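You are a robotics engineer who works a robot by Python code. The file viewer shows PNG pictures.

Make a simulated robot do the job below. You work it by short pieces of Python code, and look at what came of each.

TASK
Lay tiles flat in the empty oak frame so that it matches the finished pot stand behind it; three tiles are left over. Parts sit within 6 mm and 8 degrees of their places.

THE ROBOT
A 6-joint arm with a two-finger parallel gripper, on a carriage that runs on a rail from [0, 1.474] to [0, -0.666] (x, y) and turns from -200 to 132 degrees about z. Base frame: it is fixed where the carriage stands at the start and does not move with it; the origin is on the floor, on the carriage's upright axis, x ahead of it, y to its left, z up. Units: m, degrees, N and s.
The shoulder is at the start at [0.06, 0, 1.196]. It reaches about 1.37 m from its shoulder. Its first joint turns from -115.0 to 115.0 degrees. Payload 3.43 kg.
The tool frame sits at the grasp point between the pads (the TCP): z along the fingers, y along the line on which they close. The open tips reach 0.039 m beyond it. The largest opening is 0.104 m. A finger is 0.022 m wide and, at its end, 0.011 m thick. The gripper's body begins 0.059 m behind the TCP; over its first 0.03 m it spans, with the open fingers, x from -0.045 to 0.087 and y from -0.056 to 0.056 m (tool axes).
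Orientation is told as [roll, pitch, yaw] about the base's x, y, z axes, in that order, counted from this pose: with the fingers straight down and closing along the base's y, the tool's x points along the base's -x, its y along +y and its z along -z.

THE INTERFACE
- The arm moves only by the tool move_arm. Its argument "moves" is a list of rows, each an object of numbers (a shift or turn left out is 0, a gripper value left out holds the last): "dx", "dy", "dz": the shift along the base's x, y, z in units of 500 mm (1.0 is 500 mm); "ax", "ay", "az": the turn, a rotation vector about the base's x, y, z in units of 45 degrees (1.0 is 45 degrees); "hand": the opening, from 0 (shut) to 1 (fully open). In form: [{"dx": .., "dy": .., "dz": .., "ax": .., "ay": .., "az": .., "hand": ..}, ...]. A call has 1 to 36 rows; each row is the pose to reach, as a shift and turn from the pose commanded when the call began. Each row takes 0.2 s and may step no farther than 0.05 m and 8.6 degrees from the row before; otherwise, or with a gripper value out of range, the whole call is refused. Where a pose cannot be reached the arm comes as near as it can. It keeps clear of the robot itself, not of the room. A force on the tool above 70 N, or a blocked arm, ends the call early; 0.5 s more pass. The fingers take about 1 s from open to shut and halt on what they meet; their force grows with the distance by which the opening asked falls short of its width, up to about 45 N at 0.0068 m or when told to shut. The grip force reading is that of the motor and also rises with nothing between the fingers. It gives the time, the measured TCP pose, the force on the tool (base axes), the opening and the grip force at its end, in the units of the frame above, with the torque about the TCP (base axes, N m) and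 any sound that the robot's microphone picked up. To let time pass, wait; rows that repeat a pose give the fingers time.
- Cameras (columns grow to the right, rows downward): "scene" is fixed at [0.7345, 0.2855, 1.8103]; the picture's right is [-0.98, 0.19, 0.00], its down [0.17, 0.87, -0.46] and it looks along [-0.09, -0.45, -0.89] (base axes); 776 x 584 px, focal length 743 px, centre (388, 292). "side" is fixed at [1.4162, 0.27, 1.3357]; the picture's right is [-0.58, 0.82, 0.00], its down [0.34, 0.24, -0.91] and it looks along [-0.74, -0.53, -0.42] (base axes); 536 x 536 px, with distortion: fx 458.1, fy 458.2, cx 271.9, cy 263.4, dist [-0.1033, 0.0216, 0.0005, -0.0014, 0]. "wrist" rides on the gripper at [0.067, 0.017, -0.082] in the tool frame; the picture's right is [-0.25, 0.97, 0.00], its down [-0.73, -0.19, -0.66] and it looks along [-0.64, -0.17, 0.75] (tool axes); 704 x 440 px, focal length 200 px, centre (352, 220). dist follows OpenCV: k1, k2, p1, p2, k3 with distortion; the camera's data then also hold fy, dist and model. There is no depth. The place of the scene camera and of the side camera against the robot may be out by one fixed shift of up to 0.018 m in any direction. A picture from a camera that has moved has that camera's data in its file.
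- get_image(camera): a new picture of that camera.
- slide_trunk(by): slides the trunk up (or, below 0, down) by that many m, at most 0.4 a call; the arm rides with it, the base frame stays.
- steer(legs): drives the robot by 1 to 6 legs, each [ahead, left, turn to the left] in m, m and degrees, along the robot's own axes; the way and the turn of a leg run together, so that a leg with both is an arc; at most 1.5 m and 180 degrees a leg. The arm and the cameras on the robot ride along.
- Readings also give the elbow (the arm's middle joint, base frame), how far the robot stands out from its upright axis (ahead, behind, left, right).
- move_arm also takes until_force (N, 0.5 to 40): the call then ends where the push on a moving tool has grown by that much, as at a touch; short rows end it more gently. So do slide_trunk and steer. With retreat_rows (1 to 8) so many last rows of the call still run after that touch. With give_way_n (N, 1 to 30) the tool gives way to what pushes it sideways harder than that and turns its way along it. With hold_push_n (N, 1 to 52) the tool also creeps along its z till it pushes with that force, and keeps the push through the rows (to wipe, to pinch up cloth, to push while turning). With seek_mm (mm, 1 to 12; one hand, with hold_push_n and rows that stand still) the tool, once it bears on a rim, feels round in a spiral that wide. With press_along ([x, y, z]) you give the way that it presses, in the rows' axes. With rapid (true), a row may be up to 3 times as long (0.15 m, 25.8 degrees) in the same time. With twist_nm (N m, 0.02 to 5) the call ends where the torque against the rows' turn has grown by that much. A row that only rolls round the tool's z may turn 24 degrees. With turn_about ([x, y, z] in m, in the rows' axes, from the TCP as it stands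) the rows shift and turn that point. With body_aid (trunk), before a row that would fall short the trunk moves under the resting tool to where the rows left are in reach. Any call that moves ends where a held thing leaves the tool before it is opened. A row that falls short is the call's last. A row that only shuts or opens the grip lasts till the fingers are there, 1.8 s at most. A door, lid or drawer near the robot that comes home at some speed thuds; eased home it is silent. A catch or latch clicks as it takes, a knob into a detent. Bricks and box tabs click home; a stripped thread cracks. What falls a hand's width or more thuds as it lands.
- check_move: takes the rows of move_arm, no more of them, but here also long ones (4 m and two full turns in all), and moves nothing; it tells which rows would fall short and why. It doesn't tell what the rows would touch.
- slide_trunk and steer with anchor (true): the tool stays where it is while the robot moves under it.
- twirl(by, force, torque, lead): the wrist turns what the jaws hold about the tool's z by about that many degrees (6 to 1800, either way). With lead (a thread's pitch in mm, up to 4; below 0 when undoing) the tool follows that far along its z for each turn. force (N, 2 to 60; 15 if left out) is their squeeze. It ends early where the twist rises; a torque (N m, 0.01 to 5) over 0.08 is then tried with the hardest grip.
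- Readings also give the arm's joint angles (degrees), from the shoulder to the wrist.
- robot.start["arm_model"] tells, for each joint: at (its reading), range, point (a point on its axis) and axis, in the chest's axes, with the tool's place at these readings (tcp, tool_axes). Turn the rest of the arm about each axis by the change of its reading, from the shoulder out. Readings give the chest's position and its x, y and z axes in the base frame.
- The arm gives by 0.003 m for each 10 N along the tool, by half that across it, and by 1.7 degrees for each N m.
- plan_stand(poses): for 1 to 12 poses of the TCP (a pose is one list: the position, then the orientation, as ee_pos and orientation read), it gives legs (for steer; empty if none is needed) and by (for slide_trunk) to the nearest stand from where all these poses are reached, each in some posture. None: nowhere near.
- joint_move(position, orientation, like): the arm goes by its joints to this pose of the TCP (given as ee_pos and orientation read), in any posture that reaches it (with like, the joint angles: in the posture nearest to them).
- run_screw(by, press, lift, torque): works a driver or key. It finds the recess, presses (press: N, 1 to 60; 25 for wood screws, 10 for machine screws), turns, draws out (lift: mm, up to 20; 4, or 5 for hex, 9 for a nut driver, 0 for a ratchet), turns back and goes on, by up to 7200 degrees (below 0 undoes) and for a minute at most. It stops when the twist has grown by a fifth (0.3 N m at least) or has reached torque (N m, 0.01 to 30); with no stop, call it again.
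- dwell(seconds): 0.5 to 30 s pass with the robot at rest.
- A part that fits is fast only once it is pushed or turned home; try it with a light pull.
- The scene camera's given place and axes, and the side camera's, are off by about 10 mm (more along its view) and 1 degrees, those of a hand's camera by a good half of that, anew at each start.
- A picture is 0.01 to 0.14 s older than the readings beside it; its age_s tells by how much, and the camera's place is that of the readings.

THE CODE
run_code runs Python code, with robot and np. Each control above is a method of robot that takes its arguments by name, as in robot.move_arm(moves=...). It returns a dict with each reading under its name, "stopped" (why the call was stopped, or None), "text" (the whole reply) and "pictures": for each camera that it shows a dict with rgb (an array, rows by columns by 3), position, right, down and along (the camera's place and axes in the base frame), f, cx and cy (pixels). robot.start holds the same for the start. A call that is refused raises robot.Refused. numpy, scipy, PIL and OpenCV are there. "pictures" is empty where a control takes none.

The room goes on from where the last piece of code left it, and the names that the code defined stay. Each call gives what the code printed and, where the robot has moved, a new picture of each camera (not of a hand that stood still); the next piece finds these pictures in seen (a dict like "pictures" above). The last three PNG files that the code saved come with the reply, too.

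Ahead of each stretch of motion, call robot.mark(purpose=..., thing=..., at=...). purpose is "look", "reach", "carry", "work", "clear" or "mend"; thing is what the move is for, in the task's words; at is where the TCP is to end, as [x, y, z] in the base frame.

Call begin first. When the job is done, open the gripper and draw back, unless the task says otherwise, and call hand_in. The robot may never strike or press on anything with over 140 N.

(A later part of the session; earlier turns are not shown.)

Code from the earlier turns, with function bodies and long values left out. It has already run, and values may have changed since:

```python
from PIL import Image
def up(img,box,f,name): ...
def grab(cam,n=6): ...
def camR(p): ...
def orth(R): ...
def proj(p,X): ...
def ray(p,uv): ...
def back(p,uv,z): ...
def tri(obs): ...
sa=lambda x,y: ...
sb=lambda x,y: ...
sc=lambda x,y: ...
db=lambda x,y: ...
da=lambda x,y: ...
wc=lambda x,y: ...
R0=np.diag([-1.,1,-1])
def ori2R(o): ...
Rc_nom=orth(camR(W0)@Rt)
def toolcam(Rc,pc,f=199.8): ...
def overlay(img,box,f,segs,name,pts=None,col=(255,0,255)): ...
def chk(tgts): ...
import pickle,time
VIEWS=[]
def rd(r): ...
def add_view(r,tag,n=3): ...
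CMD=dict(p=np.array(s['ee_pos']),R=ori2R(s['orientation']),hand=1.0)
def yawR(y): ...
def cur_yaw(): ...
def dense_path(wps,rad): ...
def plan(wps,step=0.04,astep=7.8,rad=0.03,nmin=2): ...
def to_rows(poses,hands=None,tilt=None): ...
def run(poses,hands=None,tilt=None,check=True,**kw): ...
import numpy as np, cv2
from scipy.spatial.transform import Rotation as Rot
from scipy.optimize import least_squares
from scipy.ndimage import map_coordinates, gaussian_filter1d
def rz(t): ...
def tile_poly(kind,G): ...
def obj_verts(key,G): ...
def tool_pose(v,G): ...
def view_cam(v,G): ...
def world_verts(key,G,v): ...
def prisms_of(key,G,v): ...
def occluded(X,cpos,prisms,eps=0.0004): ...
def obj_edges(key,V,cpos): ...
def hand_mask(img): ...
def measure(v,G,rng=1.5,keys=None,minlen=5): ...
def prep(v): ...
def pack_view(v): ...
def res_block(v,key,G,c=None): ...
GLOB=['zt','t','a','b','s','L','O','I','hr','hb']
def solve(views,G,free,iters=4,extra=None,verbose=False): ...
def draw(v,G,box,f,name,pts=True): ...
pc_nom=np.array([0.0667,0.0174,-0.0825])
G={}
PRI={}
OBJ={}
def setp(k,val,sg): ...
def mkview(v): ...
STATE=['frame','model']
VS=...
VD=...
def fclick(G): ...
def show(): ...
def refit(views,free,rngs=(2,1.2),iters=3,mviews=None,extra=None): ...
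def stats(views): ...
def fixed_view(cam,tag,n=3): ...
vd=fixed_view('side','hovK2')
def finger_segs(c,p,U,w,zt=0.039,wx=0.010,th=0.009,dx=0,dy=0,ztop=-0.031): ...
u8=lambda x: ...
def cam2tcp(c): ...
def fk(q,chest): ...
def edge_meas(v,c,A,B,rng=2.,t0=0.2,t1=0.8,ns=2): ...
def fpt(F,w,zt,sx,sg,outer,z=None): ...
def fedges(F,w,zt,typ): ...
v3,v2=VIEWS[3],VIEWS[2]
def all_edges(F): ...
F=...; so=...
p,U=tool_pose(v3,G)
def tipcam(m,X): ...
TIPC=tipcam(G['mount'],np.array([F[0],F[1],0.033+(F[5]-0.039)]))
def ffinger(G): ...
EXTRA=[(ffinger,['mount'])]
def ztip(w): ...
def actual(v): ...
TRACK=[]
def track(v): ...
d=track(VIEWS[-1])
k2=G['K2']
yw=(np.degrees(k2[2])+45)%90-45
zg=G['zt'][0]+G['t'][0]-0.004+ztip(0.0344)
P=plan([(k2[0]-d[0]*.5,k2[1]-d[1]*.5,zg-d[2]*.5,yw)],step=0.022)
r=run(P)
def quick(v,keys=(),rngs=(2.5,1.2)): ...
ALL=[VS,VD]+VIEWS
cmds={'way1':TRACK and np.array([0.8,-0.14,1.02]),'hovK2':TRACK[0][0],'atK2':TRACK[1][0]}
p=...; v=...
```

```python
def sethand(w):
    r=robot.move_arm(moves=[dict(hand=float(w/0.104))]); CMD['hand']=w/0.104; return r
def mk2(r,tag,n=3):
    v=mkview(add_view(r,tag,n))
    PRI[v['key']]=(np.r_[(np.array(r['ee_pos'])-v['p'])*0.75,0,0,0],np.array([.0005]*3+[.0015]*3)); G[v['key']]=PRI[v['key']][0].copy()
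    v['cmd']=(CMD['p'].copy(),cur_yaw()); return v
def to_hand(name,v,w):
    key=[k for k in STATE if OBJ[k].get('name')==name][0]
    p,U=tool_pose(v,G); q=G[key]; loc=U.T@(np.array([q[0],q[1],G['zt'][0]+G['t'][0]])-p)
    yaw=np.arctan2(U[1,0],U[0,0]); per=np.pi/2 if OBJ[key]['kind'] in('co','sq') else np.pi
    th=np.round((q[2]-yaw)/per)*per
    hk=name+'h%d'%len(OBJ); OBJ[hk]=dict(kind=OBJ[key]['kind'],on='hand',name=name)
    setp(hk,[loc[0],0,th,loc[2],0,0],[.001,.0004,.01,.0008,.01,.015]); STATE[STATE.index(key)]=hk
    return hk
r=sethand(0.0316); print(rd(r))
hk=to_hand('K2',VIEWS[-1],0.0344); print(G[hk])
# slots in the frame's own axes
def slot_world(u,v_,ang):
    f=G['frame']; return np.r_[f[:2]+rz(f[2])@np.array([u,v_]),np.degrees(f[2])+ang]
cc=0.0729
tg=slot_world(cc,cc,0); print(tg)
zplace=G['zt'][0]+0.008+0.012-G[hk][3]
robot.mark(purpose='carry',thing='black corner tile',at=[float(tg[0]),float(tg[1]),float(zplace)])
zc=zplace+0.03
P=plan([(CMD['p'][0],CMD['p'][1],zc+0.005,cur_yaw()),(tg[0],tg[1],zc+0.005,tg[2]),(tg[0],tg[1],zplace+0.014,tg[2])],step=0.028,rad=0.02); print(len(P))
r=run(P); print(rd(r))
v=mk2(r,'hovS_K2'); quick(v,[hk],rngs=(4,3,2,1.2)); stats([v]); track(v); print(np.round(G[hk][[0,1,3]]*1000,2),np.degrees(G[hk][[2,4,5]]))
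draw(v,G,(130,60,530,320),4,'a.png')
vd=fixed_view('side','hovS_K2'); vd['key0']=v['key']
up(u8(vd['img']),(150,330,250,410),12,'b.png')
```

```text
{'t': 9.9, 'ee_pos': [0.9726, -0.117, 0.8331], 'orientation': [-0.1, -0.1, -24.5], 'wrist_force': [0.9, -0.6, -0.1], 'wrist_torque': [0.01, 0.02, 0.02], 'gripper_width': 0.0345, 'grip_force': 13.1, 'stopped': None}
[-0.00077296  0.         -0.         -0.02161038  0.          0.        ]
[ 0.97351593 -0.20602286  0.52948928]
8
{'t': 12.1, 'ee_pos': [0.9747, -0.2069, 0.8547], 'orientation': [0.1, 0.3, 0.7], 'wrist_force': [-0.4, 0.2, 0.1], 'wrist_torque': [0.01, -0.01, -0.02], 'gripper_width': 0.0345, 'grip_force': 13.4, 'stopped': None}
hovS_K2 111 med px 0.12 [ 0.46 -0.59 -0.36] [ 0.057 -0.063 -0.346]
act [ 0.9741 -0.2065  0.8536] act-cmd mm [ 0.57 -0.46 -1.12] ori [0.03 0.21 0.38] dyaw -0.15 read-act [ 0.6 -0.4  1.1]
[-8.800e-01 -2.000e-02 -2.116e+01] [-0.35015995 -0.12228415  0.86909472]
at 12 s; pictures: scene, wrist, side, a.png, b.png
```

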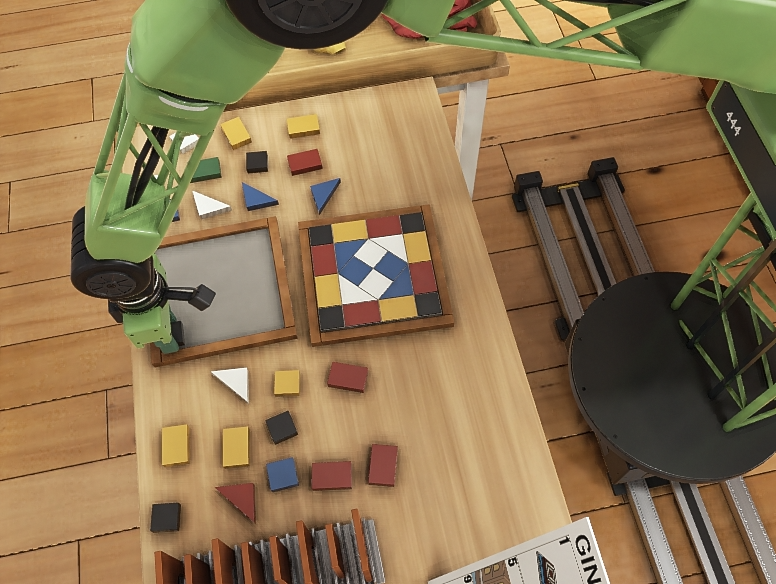

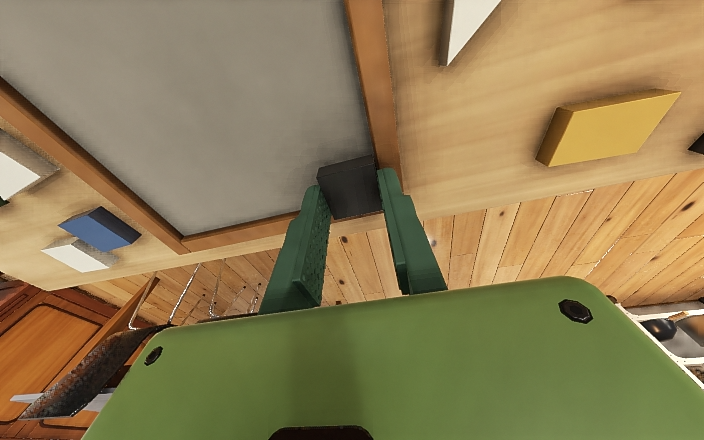

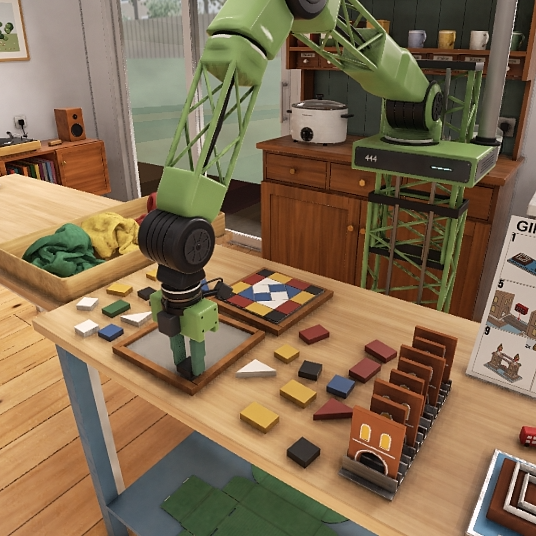

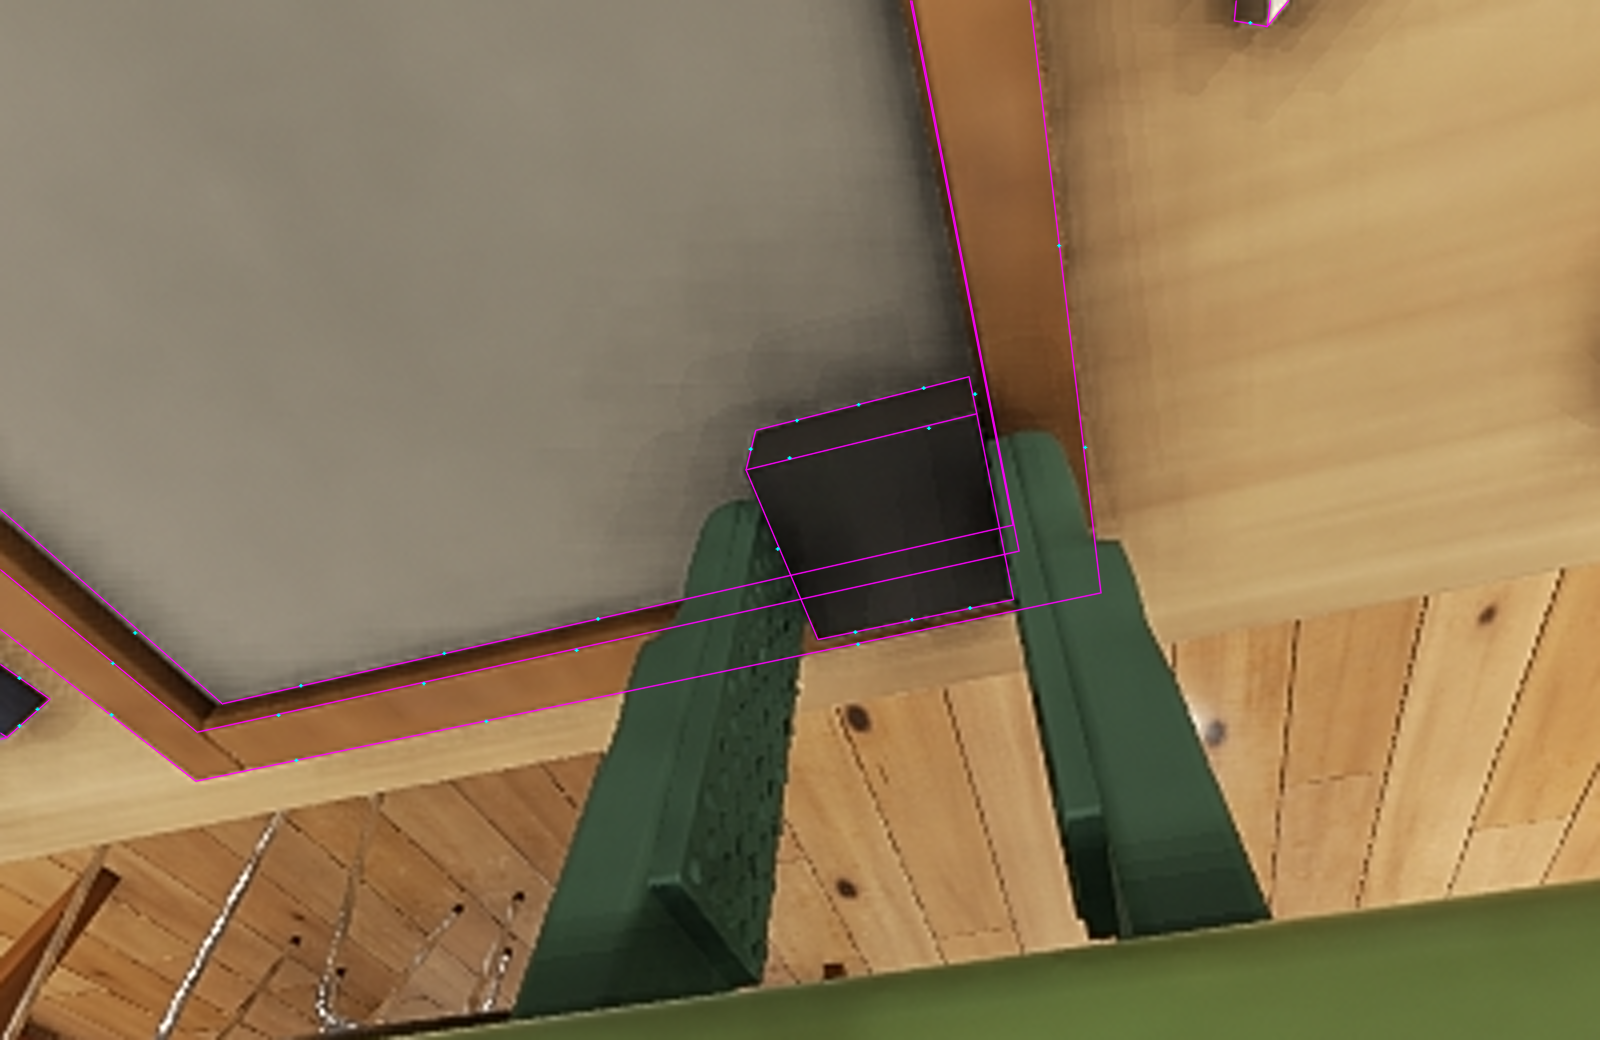

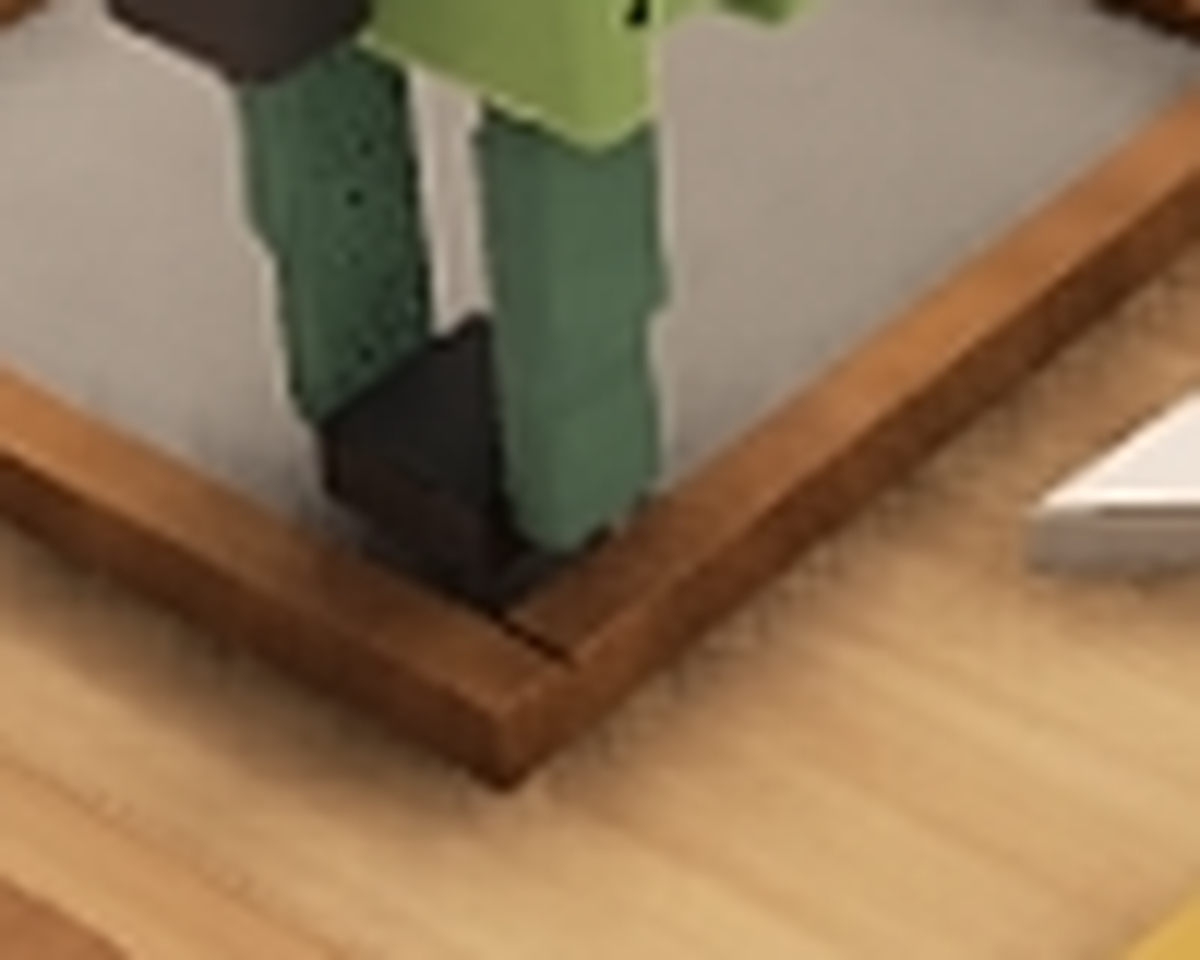

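```python
ALL=[VS,VD]+VIEWS
sd=refit(ALL,list(G),rngs=(1.2,),extra=EXTRA,mviews=[VIEWS[-1]]); show(); stats(ALL)
def fit_tip(v,w,zt0=None):
    F_=np.array([0,0,F[2],F[3],F[4]]); zt=zt0 or ztip(w); c=toolcam(Rc_nom@Rot.from_rotvec(G['mount'][3:]).as_matrix().T,pc_nom+G['mount'][:3])
    x=np.array([zt,F[3],0.])
    def E(x):
        F_[3]=x[1]; F_[1]=x[2]; return fedges(F_,w,x[0],'wrist')
    for it in range(2):
        MM=[edge_meas(v,c,A,B,2.5 if it==0 else 1.5,ns=ns) for A,B,ns in E(x)]
        def fr(x): return np.array([(proj(c,A+(B-A)*t)[0]-uv)@nn for (A,B,ns),M in zip(E(x),MM) for t,uv,nn,g in M])
        so=least_squares(fr,x,x_scale=.001,loss='soft_l1',f_scale=0.2); x=so.x
    return np.round(x*1000,2),np.round(so.fun,2)
print(fit_tip(VIEWS[2],0.1043,0.039));print(fit_tip(VIEWS[3],0.0478));print(fit_tip(VIEWS[4],0.0478)); print(fit_tip(VIEWS[-1],0.0345))
v=VIEWS[-1]; p,U=tool_pose(v,G)
draw(v,G,(320,0,420,170),8,'a.png')
overlay(u8(v['img']),(290,140,430,240),10,finger_segs(view_cam(v,G),p,U,0.0345+F[3],ztip(.0345),F[2],F[4],0,0,ztip(.0345)-.07),'b.png')
overlay(u8(vd['img']),(165,340,215,390),20,finger_segs(view_cam(vd,G),p,U,0.0345+F[3],ztip(.0345),F[2],F[4],0,0,ztip(.0345)-.07)+[tuple(proj(view_cam(vd,G),world_verts(hk,G,v)[[i,j]])) for i,j in[(0,1),(1,2),(2,3),(3,0),(5,6),(6,7),(1,5),(2,6)]],'c.png')
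print(np.round(G[hk][[0,1,3]]*1000,2),np.degrees(G[hk][[2,4,5]]))
```

```text
{'zt': np.float64(799.5), 't': np.float64(12.48), 'a': np.float64(34.35), 'b': np.float64(52.56), 's': np.float64(36.71), 'L': np.float64(51.52), 'O': np.float64(105.86), 'I': np.float64(92.19), 'hr': np.float64(16.4), 'hb': np.float64(7.47)}
mount [ 1.68 -0.09 -1.83] [-0.317  0.355  0.24 ]
scene [ 0.33  8.49 -2.35] [-0.535 -1.005 -0.384]
side [-1.16 14.64 -5.27] [ 0.193 -0.391  0.081]
wf [-0.00023667 -0.0414359   0.02868866] frame [ 0.9016 -0.2796] 0.57 model [ 0.664  -0.2561] -3.21
scene0 210 med px 0.09 [ 0.33  8.49 -2.35] [-0.535 -1.005 -0.384]
side0 287 med px 0.07 [-1.16 14.64 -5.27] [ 0.193 -0.391  0.081]
start 54 med px 0.10 [ 0.02  0.08 -0.33] [-0.058 -0.     0.093]
afterSteer 63 med px 0.11 [ 0.03  0.25 -0.62] [ 0.003 -0.003  0.009]
way1 202 med px 0.10 [-0.14 -0.96  0.67] [-0.009 -0.014  0.095]
hovK2 184 med px 0.12 [ 0.03 -1.68  0.98] [0.009 0.014 0.09 ]
atK2 97 med px 0.12 [-0.43  0.78  0.19] [ 0.033  0.056 -0.033]
hovS_K2 111 med px 0.10 [ 0.66 -0.64  0.04] [ 0.052 -0.041 -0.267]
(array([38.89,  0.72,  0.06]), array([-0.02,  0.02, -0.13, -0.1 ,  0.12,  0.1 , -0.18,  0.03, -0.04,
       -0.09,  0.11,  0.01]))
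(array([28.62,  0.61, -0.25]), array([-0.22,  0.01,  0.03,  0.01,  0.16, -0.97, -0.11,  0.07, -0.03,
       -0.02]))
(array([28.69,  0.59, -0.24]), array([-0.13,  0.14,  0.24, -0.03, -0.07, -0.9 ,  0.07,  0.05, -0.03,
       -0.02]))
(array([26.01,  0.16, -0.5 ]), array([-0.23,  0.15,  0.14,  0.14, -1.47, -1.47,  0.09,  0.02, -0.  ,
       -0.01]))
[-8.300e-01 -1.000e-02 -2.125e+01] [-0.3496197  -0.10604891  0.85057545]
at 12 s; pictures: a.png, b.png, c.png
```

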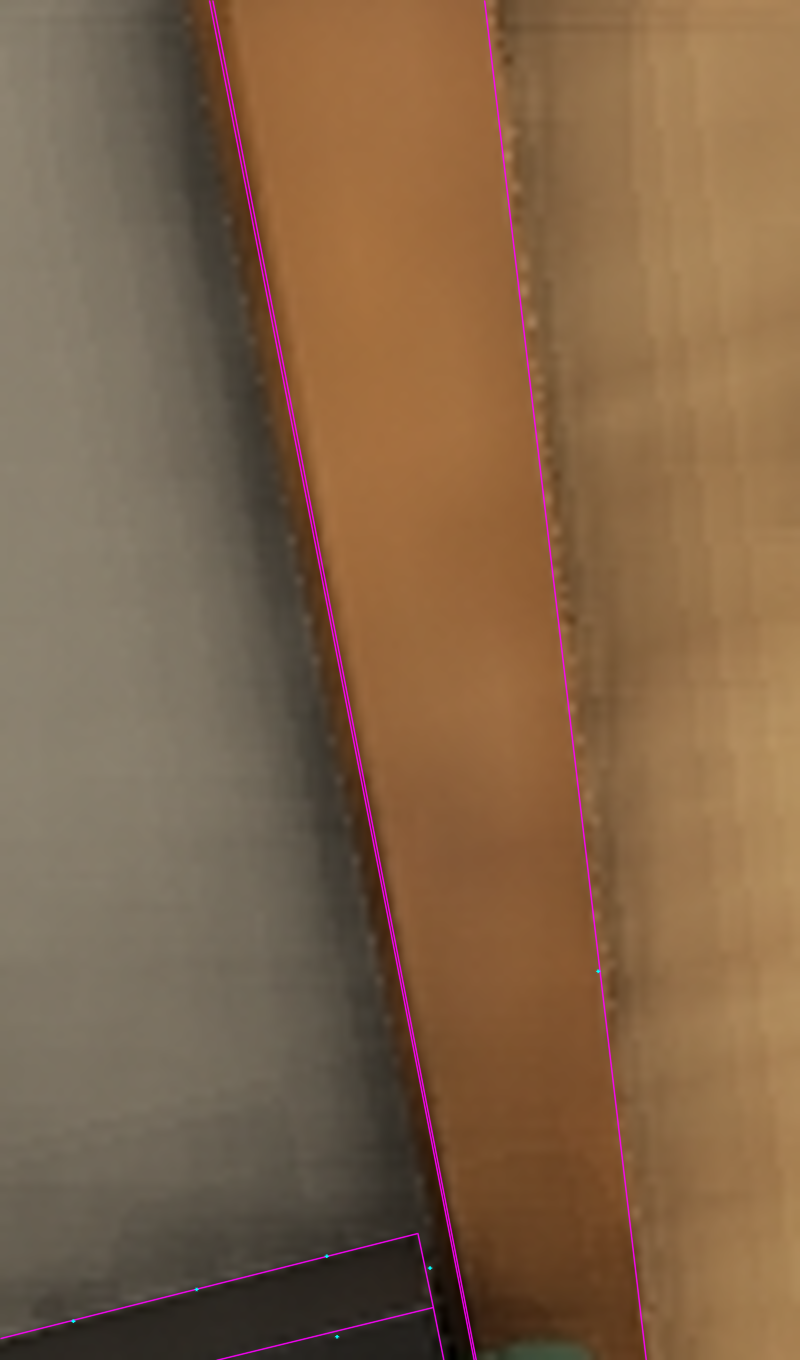

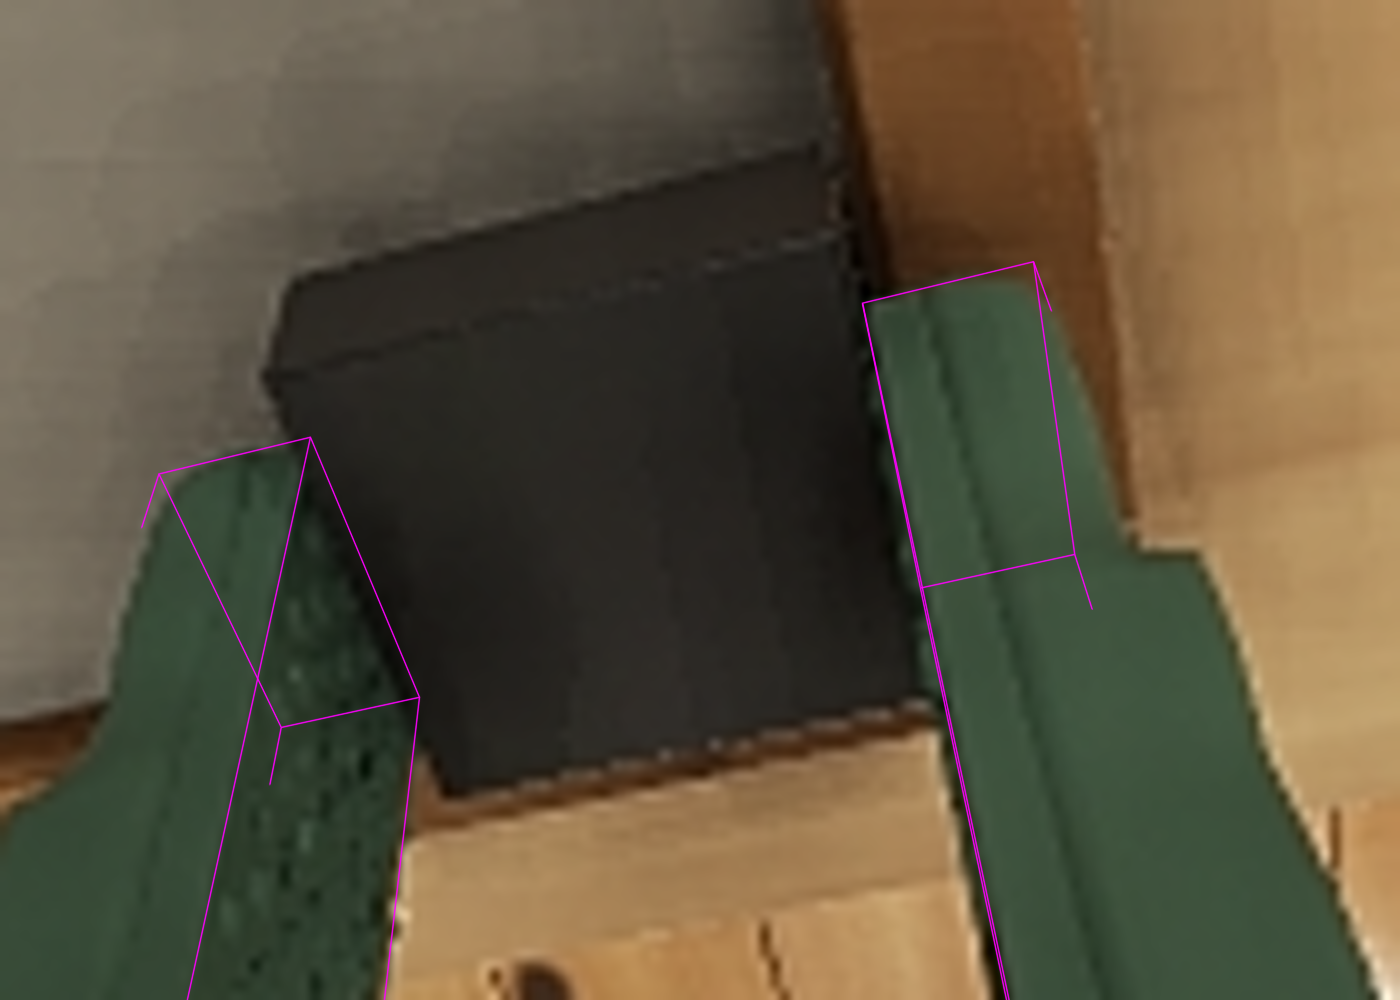

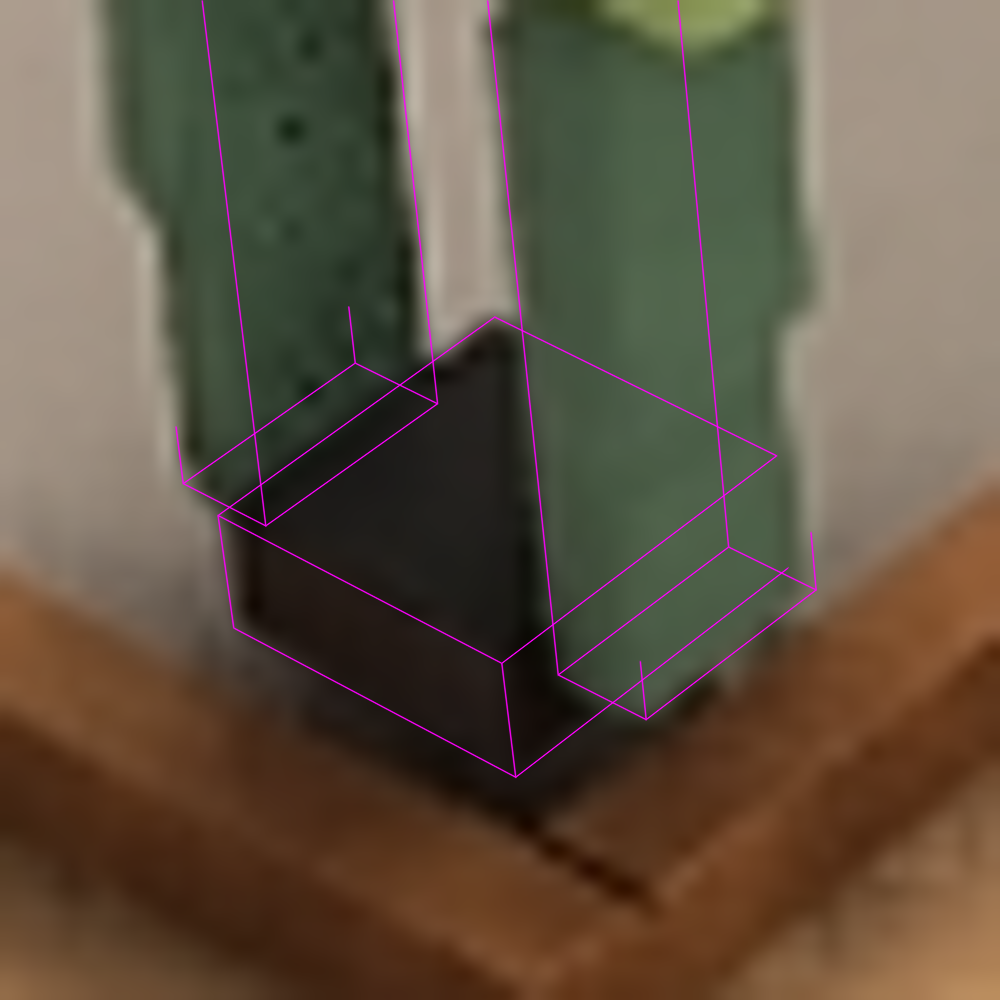

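```python
src=open('ba.py').read()
src=src.replace("""            sep=99
            if par is not None: sep=abs((proj(c,(V[par[0]]+V[par[1]])/2)[0]-proj(c,(V[i]+V[j])/2)[0])@nn)
""","""            sep=99; ck='chF' if OBJ[key]['kind'] in('frame','model') else 'chT'
            sgn=-1 if (ck=='chF' and i>=8) else 1
            cf=lambda X_,ty_: edge_coef(c,X_,V[j]-V[i],sgn,ty_,nn)
            mid=(V[i]+V[j])/2; sh=cf(mid,ty)@G[ck]
            if par is not None and ty in 'CB':
                pm=(V[par[0]]+V[par[1]])/2
                sep=abs((proj(c,pm)[0]-proj(c,mid)[0])@nn+cf(pm,'B' if ty=='C' else 'C')@G[ck]-sh)
""")
src=src.replace("""                pts=u[idx][:,None,:]+offs[None,:,None]*nn
""","""                co=cf(V[i]+(V[j]-V[i])*ts[idx].mean(),ty); sh=co@G[ck]
                pts=u[idx][:,None,:]+(offs[None,:,None]+sh)*nn
""")
src=src.replace("uv=um+o*nn,n=nn,","uv=um+(o+sh)*nn,n=nn,co=co,")
src=src.replace("np.array([m['sig'] for m in L])) for","np.array([m['sig'] for m in L]),np.array([m['co'] for m in L])) for")
src=src.replace("i,j,t,uv,n,sig=v['pk'][key]","i,j,t,uv,n,sig,co=v['pk'][key]")
src=src.replace("return ((proj(c,V[i]+(V[j]-V[i])*t[:,None])-uv)*n).sum(1)/sig","return (((proj(c,V[i]+(V[j]-V[i])*t[:,None])-uv)*n).sum(1)+co@G['chF' if OBJ[key]['kind'] in('frame','model') else 'chT'])/sig")
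src=src.replace("for b in camk+GLOB+keys:","for b in camk+GLOB+['chF','chT']+keys:")
src+='''
def edge_coef(c,X,e,sgn,ty,nn):
    """pixel shift along nn per unit of [top silhouette ease, crease inset, crease drop, bottom ease]"""
    if ty=='V': return np.zeros(4)
    no=sgn*np.array([e[1],-e[0],0]); no/=np.linalg.norm(no); z=np.array([0,0,1.])
    u=proj(c,np.array([X,X-no*1e-4,X-z*1e-4])); pn=(u[1]-u[0])@nn/1e-4; pz=(u[2]-u[0])@nn/1e-4
    if ty=='C': return np.array([0,pn,pz,0])
    if ty=='T': return np.array([pn if abs(pn)<abs(pz) else pz,0,0,0])
    return np.array([0,0,0,pn if abs(pn)<abs(pz) else -pz])
'''
open('ba.py','w').write(src); exec(src)
setp('chF',[.0007,.001,.0003,0.],[.0005,.0007,.0007,.0004]); setp('chT',[.0003,.0003,.0002,.0001],[.0003,.0004,.0004,.0003])
G['I'][0]=0.0912
t0=time.time(); sd=refit(ALL,list(G),rngs=(1.5,1.0),extra=EXTRA); print(time.time()-t0); show(); stats(ALL); print(G['chF']*1000,G['chT']*1000)
print({k:np.round(sd[k]*1000,2) for k in GLOB})
draw(v,G,(130,0,530,260),4,'a.png')
print(np.round(G[hk][[0,1,3]]*1000,2),np.degrees(G[hk][[2,4,5]]))
```

```text
12.889021396636963
{'zt': np.float64(799.77), 't': np.float64(12.53), 'a': np.float64(34.35), 'b': np.float64(52.52), 's': np.float64(36.71), 'L': np.float64(51.49), 'O': np.float64(106.06), 'I': np.float64(91.98), 'hr': np.float64(16.38), 'hb': np.float64(5.89)}
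mount [ 1.73 -0.05 -1.77] [-0.297  0.333  0.232]
scene [ 1.03  8.84 -2.92] [-0.568 -0.97  -0.382]
side [-1.6  14.89 -5.77] [ 0.163 -0.389  0.107]
wf [-0.00028415 -0.06042109  0.04205743] frame [ 0.9016 -0.2794] 0.56 model [ 0.664  -0.2561] -3.16
scene0 210 med px 0.09 [ 1.03  8.84 -2.92] [-0.568 -0.97  -0.382]
side0 288 med px 0.06 [-1.6  14.89 -5.77] [ 0.163 -0.389  0.107]
start 64 med px 0.09 [ 0.06  0.05 -0.43] [-0.049  0.004  0.082]
afterSteer 69 med px 0.12 [-0.15  0.24 -0.55] [ 0.021 -0.006  0.014]
way1 203 med px 0.10 [ 0.03 -0.89  0.6 ] [-0.017  0.016  0.088]
hovK2 181 med px 0.12 [ 0.05 -1.7   0.96] [0.006 0.026 0.097]
atK2 101 med px 0.13 [-0.45  0.76  0.13] [ 0.01   0.013 -0.029]
hovS_K2 110 med px 0.09 [ 0.65 -0.63  0.12] [ 0.053 -0.035 -0.264]
[ 0.42499776  0.00794055 -0.11931468  1.5360203 ] [ 0.36746515 -0.01715346  0.20718218 -0.32623924]
{'zt': array([0.5]), 't': array([0.12]), 'a': array([0.06]), 'b': array([0.1]), 's': array([0.09]), 'L': array([0.09]), 'O': array([0.16]), 'I': array([0.15]), 'hr': array([0.18]), 'hb': array([0.15])}
[ -0.79  -0.03 -21.02] [-0.33613428 -0.11459437  0.68358403]
at 12 s; pictures: a.png
```

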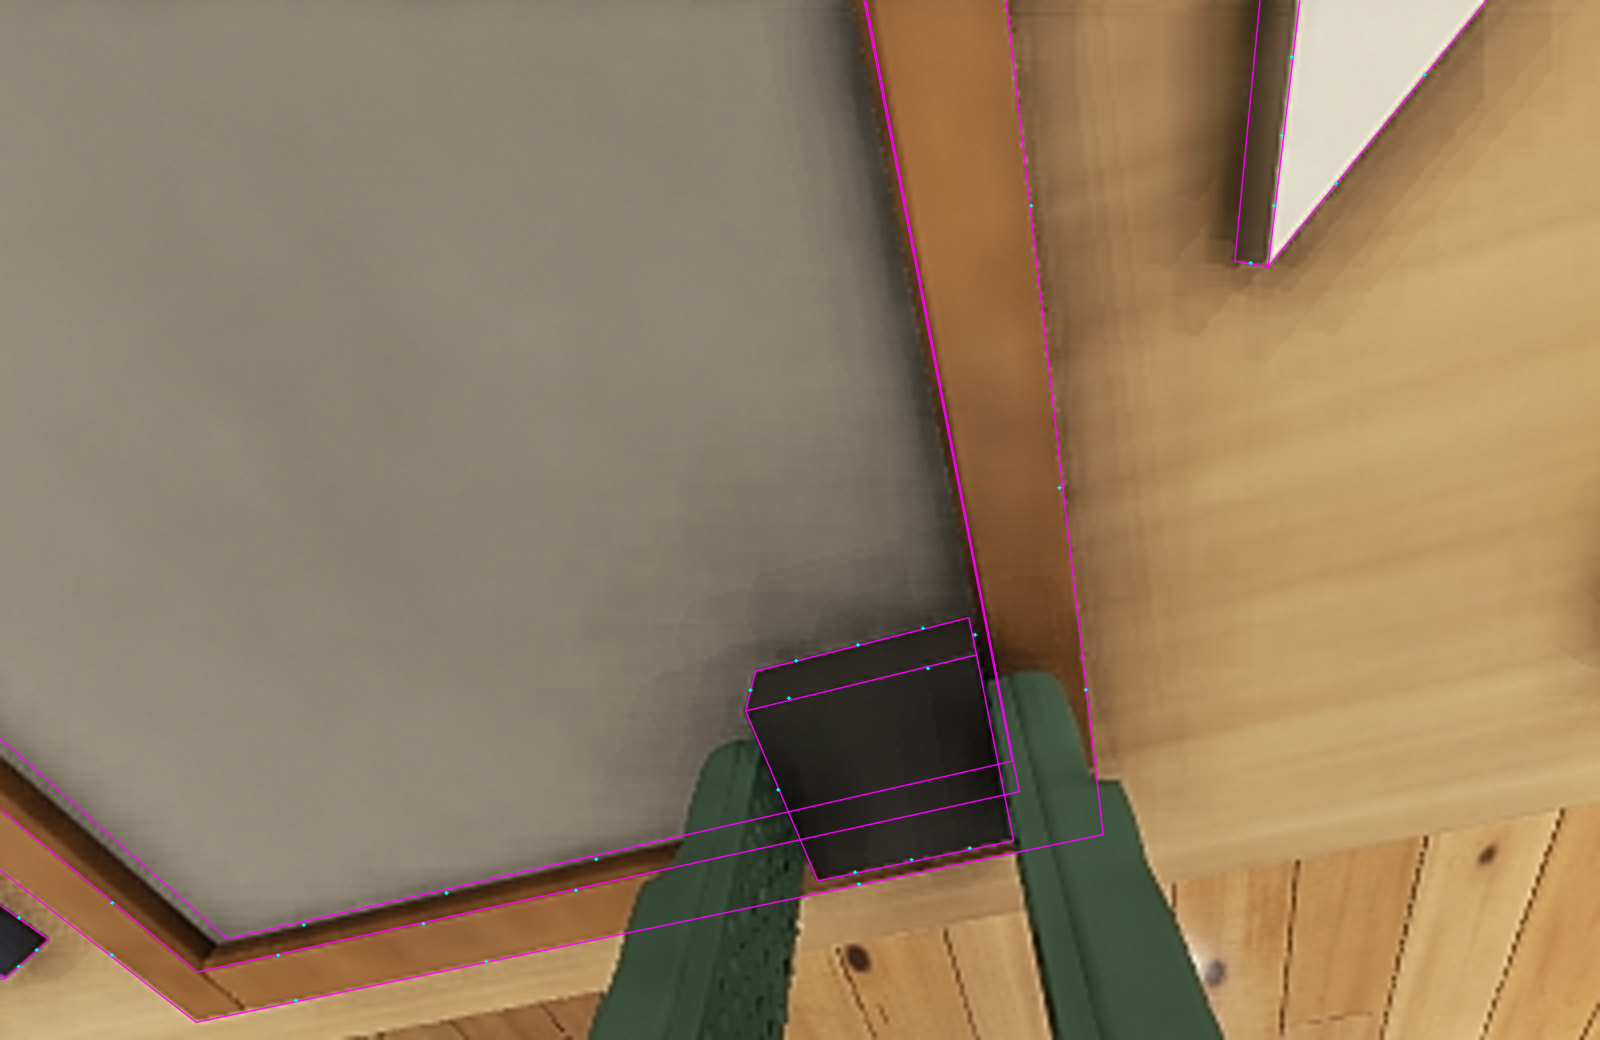

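```python
gam=lambda im:u8(255*(np.clip(im,0,255)/255)**0.6)
up(gam(VIEWS[-1]['img']),(140,195,230,265),14,'a.png')
up(gam(VIEWS[3]['img']),(10,150,110,230),12,'b.png')
up(gam(VIEWS[3]['img']),(30,0,140,90),12,'c.png')
```

```text
at 12 s; pictures: a.png, b.png, c.png
```

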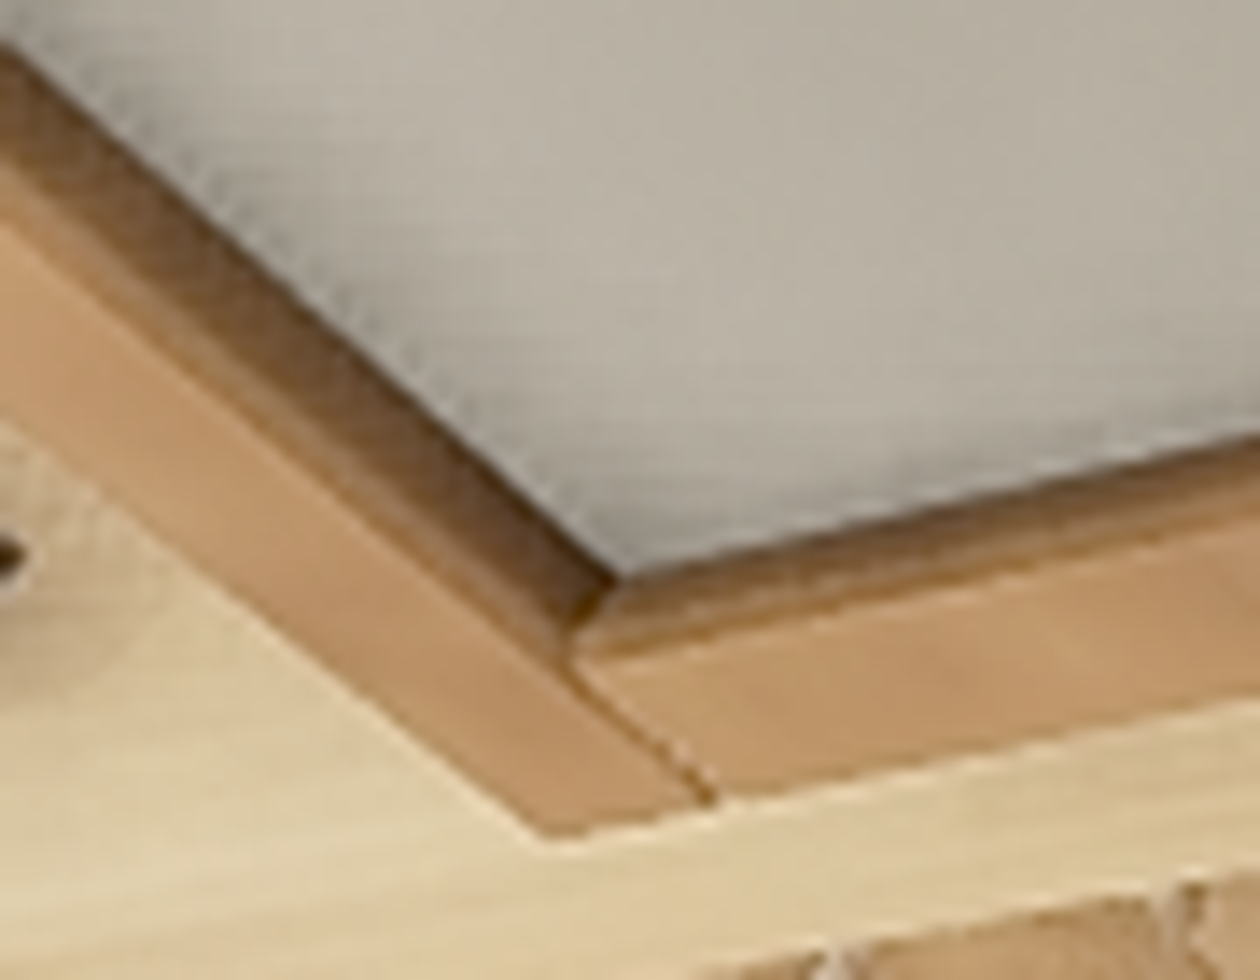

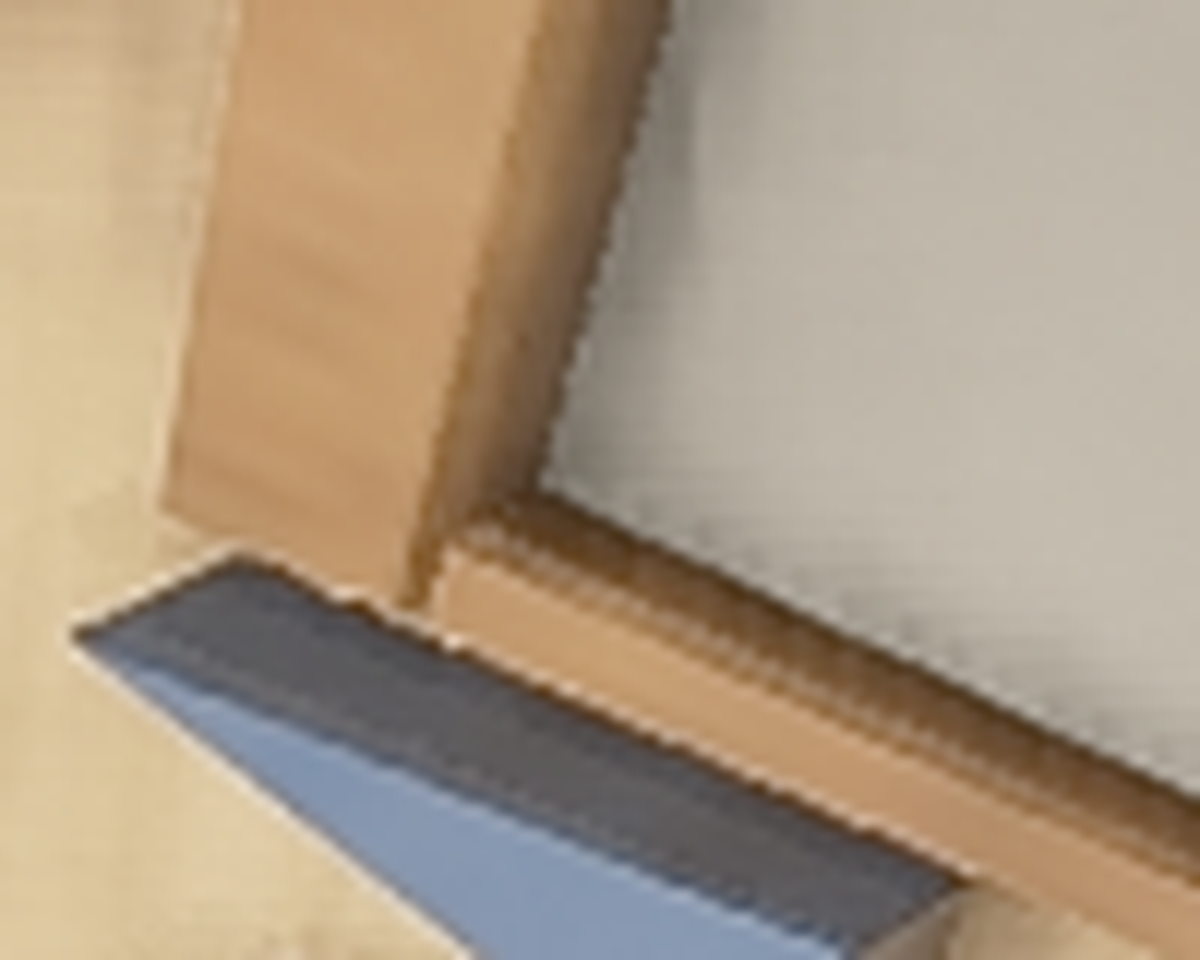

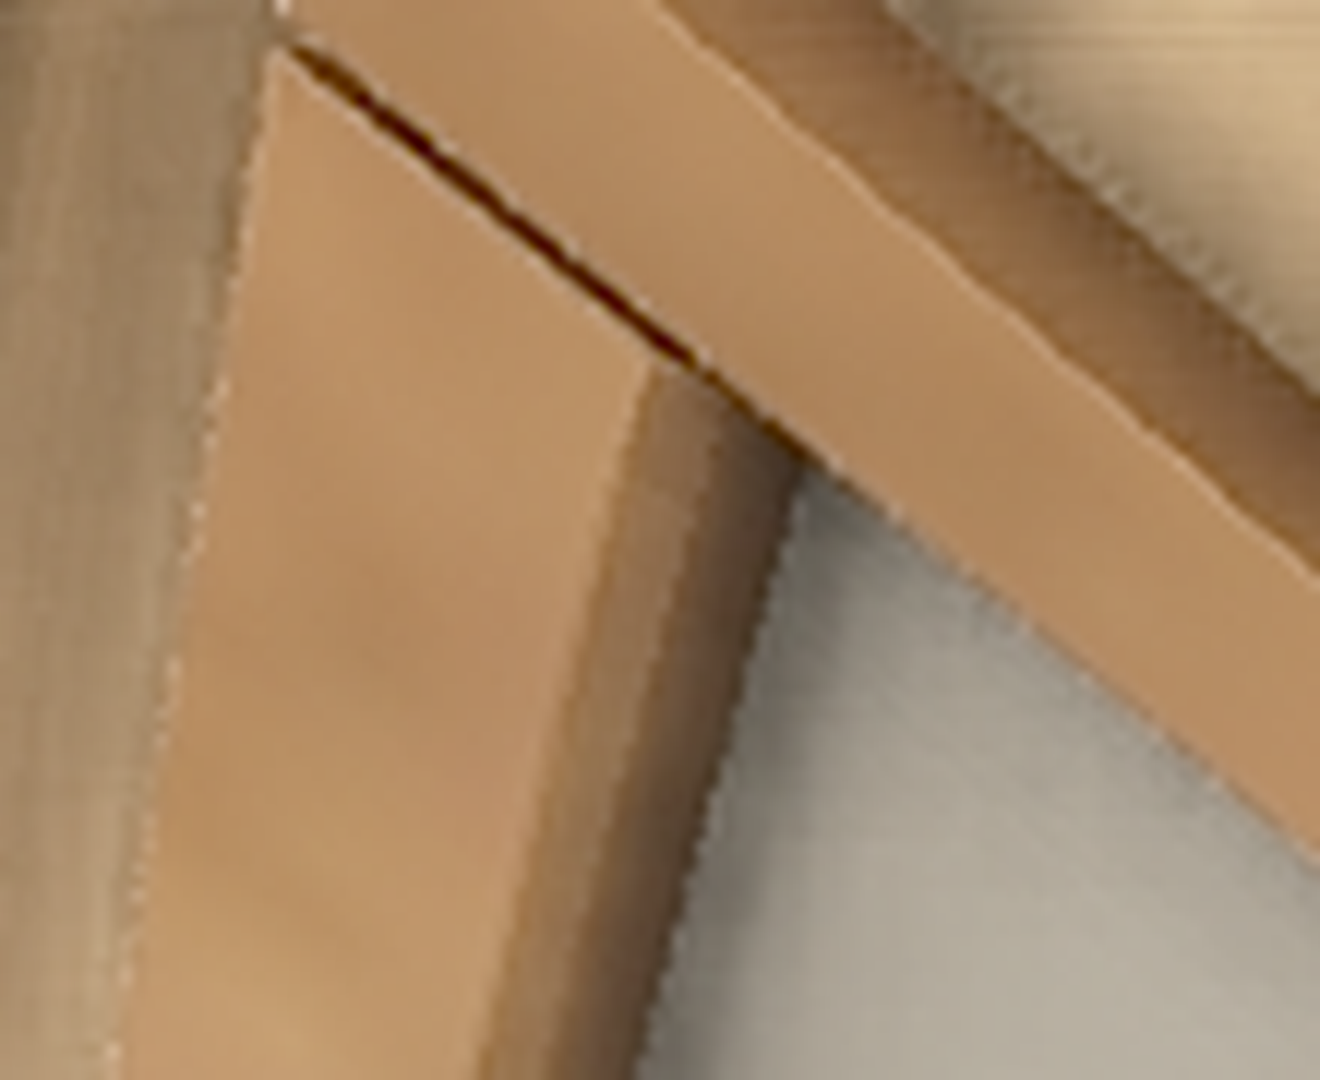

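```python
src=open('ba.py').read()
src=src.replace("f(Pi,zt+G['hb'][0])])","f(SQ*G['Ib'][0]@rz(q[2]).T+q[:2],zt+G['hb'][0])])")
src=src.replace("'hr','hb']","'hr','hb','Ib']")
src=src.replace("""            sgn=-1 if (ck=='chF' and i>=8) else 1
""","""            sgn=-1 if (ck=='chF' and i>=8) else 1
            if sgn<0 and ty=='T':
                e_=V[j]-V[i]; no_=np.array([e_[1],-e_[0],0])/np.linalg.norm(e_); dd_=c['position']-V[i]
                if abs(dd_@no_)<0.6*dd_[2]: continue
""")
src=src.replace("co=cf(V[i]+(V[j]-V[i])*ts[idx].mean(),ty); sh","co=cf(V[i]+(V[j]-V[i])*ts[idx].mean(),ty)*(sgn>0); sh")
open('ba.py','w').write(src); exec(src)
setp('Ib',[0.0907],.003); setp('chF',[.0003,.0002,.0001,0.],[.0003,.0003,.0003,.0002]); G['hb'][0]=0.008; G['I'][0]=0.0922
t0=time.time(); sd=refit(ALL,list(G),rngs=(1.5,1.0),extra=EXTRA); print(time.time()-t0); show(); stats(ALL); print(G['chF']*1000,G['chT']*1000)
print({k:np.round(sd[k]*1000,2) for k in GLOB})
draw(v,G,(130,0,530,260),4,'a.png')
print(np.round(G[hk][[0,1,3]]*1000,2),np.degrees(G[hk][[2,4,5]]))
# rectified model stand from the scene and wrist pictures
def rectify(v,key,z,half=0.11,res=0.0002):
    n=int(2*half/res); g=(np.arange(n)+.5)*res-half; f=G[key]
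    uu,vv=np.meshgrid(-g,g); XY=np.stack([uu,vv],-1).reshape(-1,2)@rz(f[2]).T+f[:2]
    uv=proj(view_cam(v,G),np.c_[XY,np.full(len(XY),z)]).reshape(n,n,2).astype(np.float32)-.5
    return cv2.remap(v['img'].astype(np.float32),uv[...,0],uv[...,1],cv2.INTER_CUBIC)
ztop=G['zt'][0]+G['hb'][0]+G['t'][0]
im=rectify(VIEWS[2],'model',ztop); im2=rectify(VS,'model',ztop)
for a in(im,im2):
    for x in(-90,-54,0,54,90):
        k=int((110+x)*5); a[k,::4]=(255,0,255); a[::4,k]=(255,0,255)
Image.fromarray(u8(im)).save('b.png'); Image.fromarray(u8(im2)).save('c.png')
```

```text
14.51658296585083
{'zt': np.float64(799.85), 't': np.float64(12.48), 'a': np.float64(34.36), 'b': np.float64(52.55), 's': np.float64(36.73), 'L': np.float64(51.51), 'O': np.float64(105.72), 'I': np.float64(92.25), 'hr': np.float64(16.35), 'hb': np.float64(9.44), 'Ib': np.float64(90.58)}
mount [ 1.76 -0.05 -1.76] [-0.304  0.317  0.241]
scene [-0.1   8.37 -1.97] [-0.522 -1.025 -0.376]
side [-0.9  14.89 -5.3 ] [ 0.182 -0.382  0.085]
wf [-0.00021841 -0.04794384  0.03617903] frame [ 0.9018 -0.2793] 0.53 model [ 0.664 -0.256] -3.24
scene0 204 med px 0.08 [-0.1   8.37 -1.97] [-0.522 -1.025 -0.376]
side0 287 med px 0.06 [-0.9  14.89 -5.3 ] [ 0.182 -0.382  0.085]
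start 67 med px 0.10 [-0.06  0.07 -0.51] [-0.048  0.006  0.079]
afterSteer 67 med px 0.11 [-0.13  0.27 -0.77] [ 0.023 -0.003 -0.   ]
way1 190 med px 0.09 [-0.26 -0.97  0.72] [-0.    -0.012  0.094]
hovK2 183 med px 0.10 [ 0.12 -1.62  1.  ] [-0.004  0.021  0.098]
atK2 100 med px 0.10 [-0.32  0.81  0.15] [ 0.007  0.051 -0.024]
hovS_K2 119 med px 0.08 [ 0.72 -0.67  0.16] [ 0.05  -0.044 -0.258]
[ 0.04723424 -0.29438619  0.35078195  0.83702643] [ 0.43563071 -0.05269948  0.22059577 -0.47357727]
{'zt': array([0.49]), 't': array([0.11]), 'a': array([0.06]), 'b': array([0.1]), 's': array([0.09]), 'L': array([0.09]), 'O': array([0.15]), 'I': array([0.13]), 'hr': array([0.12]), 'hb': array([0.15]), 'Ib': array([0.15])}
[ -0.76  -0.04 -21.  ] [-0.33956135 -0.11255757  0.68206249]
at 12 s; pictures: a.png, b.png, c.png
```

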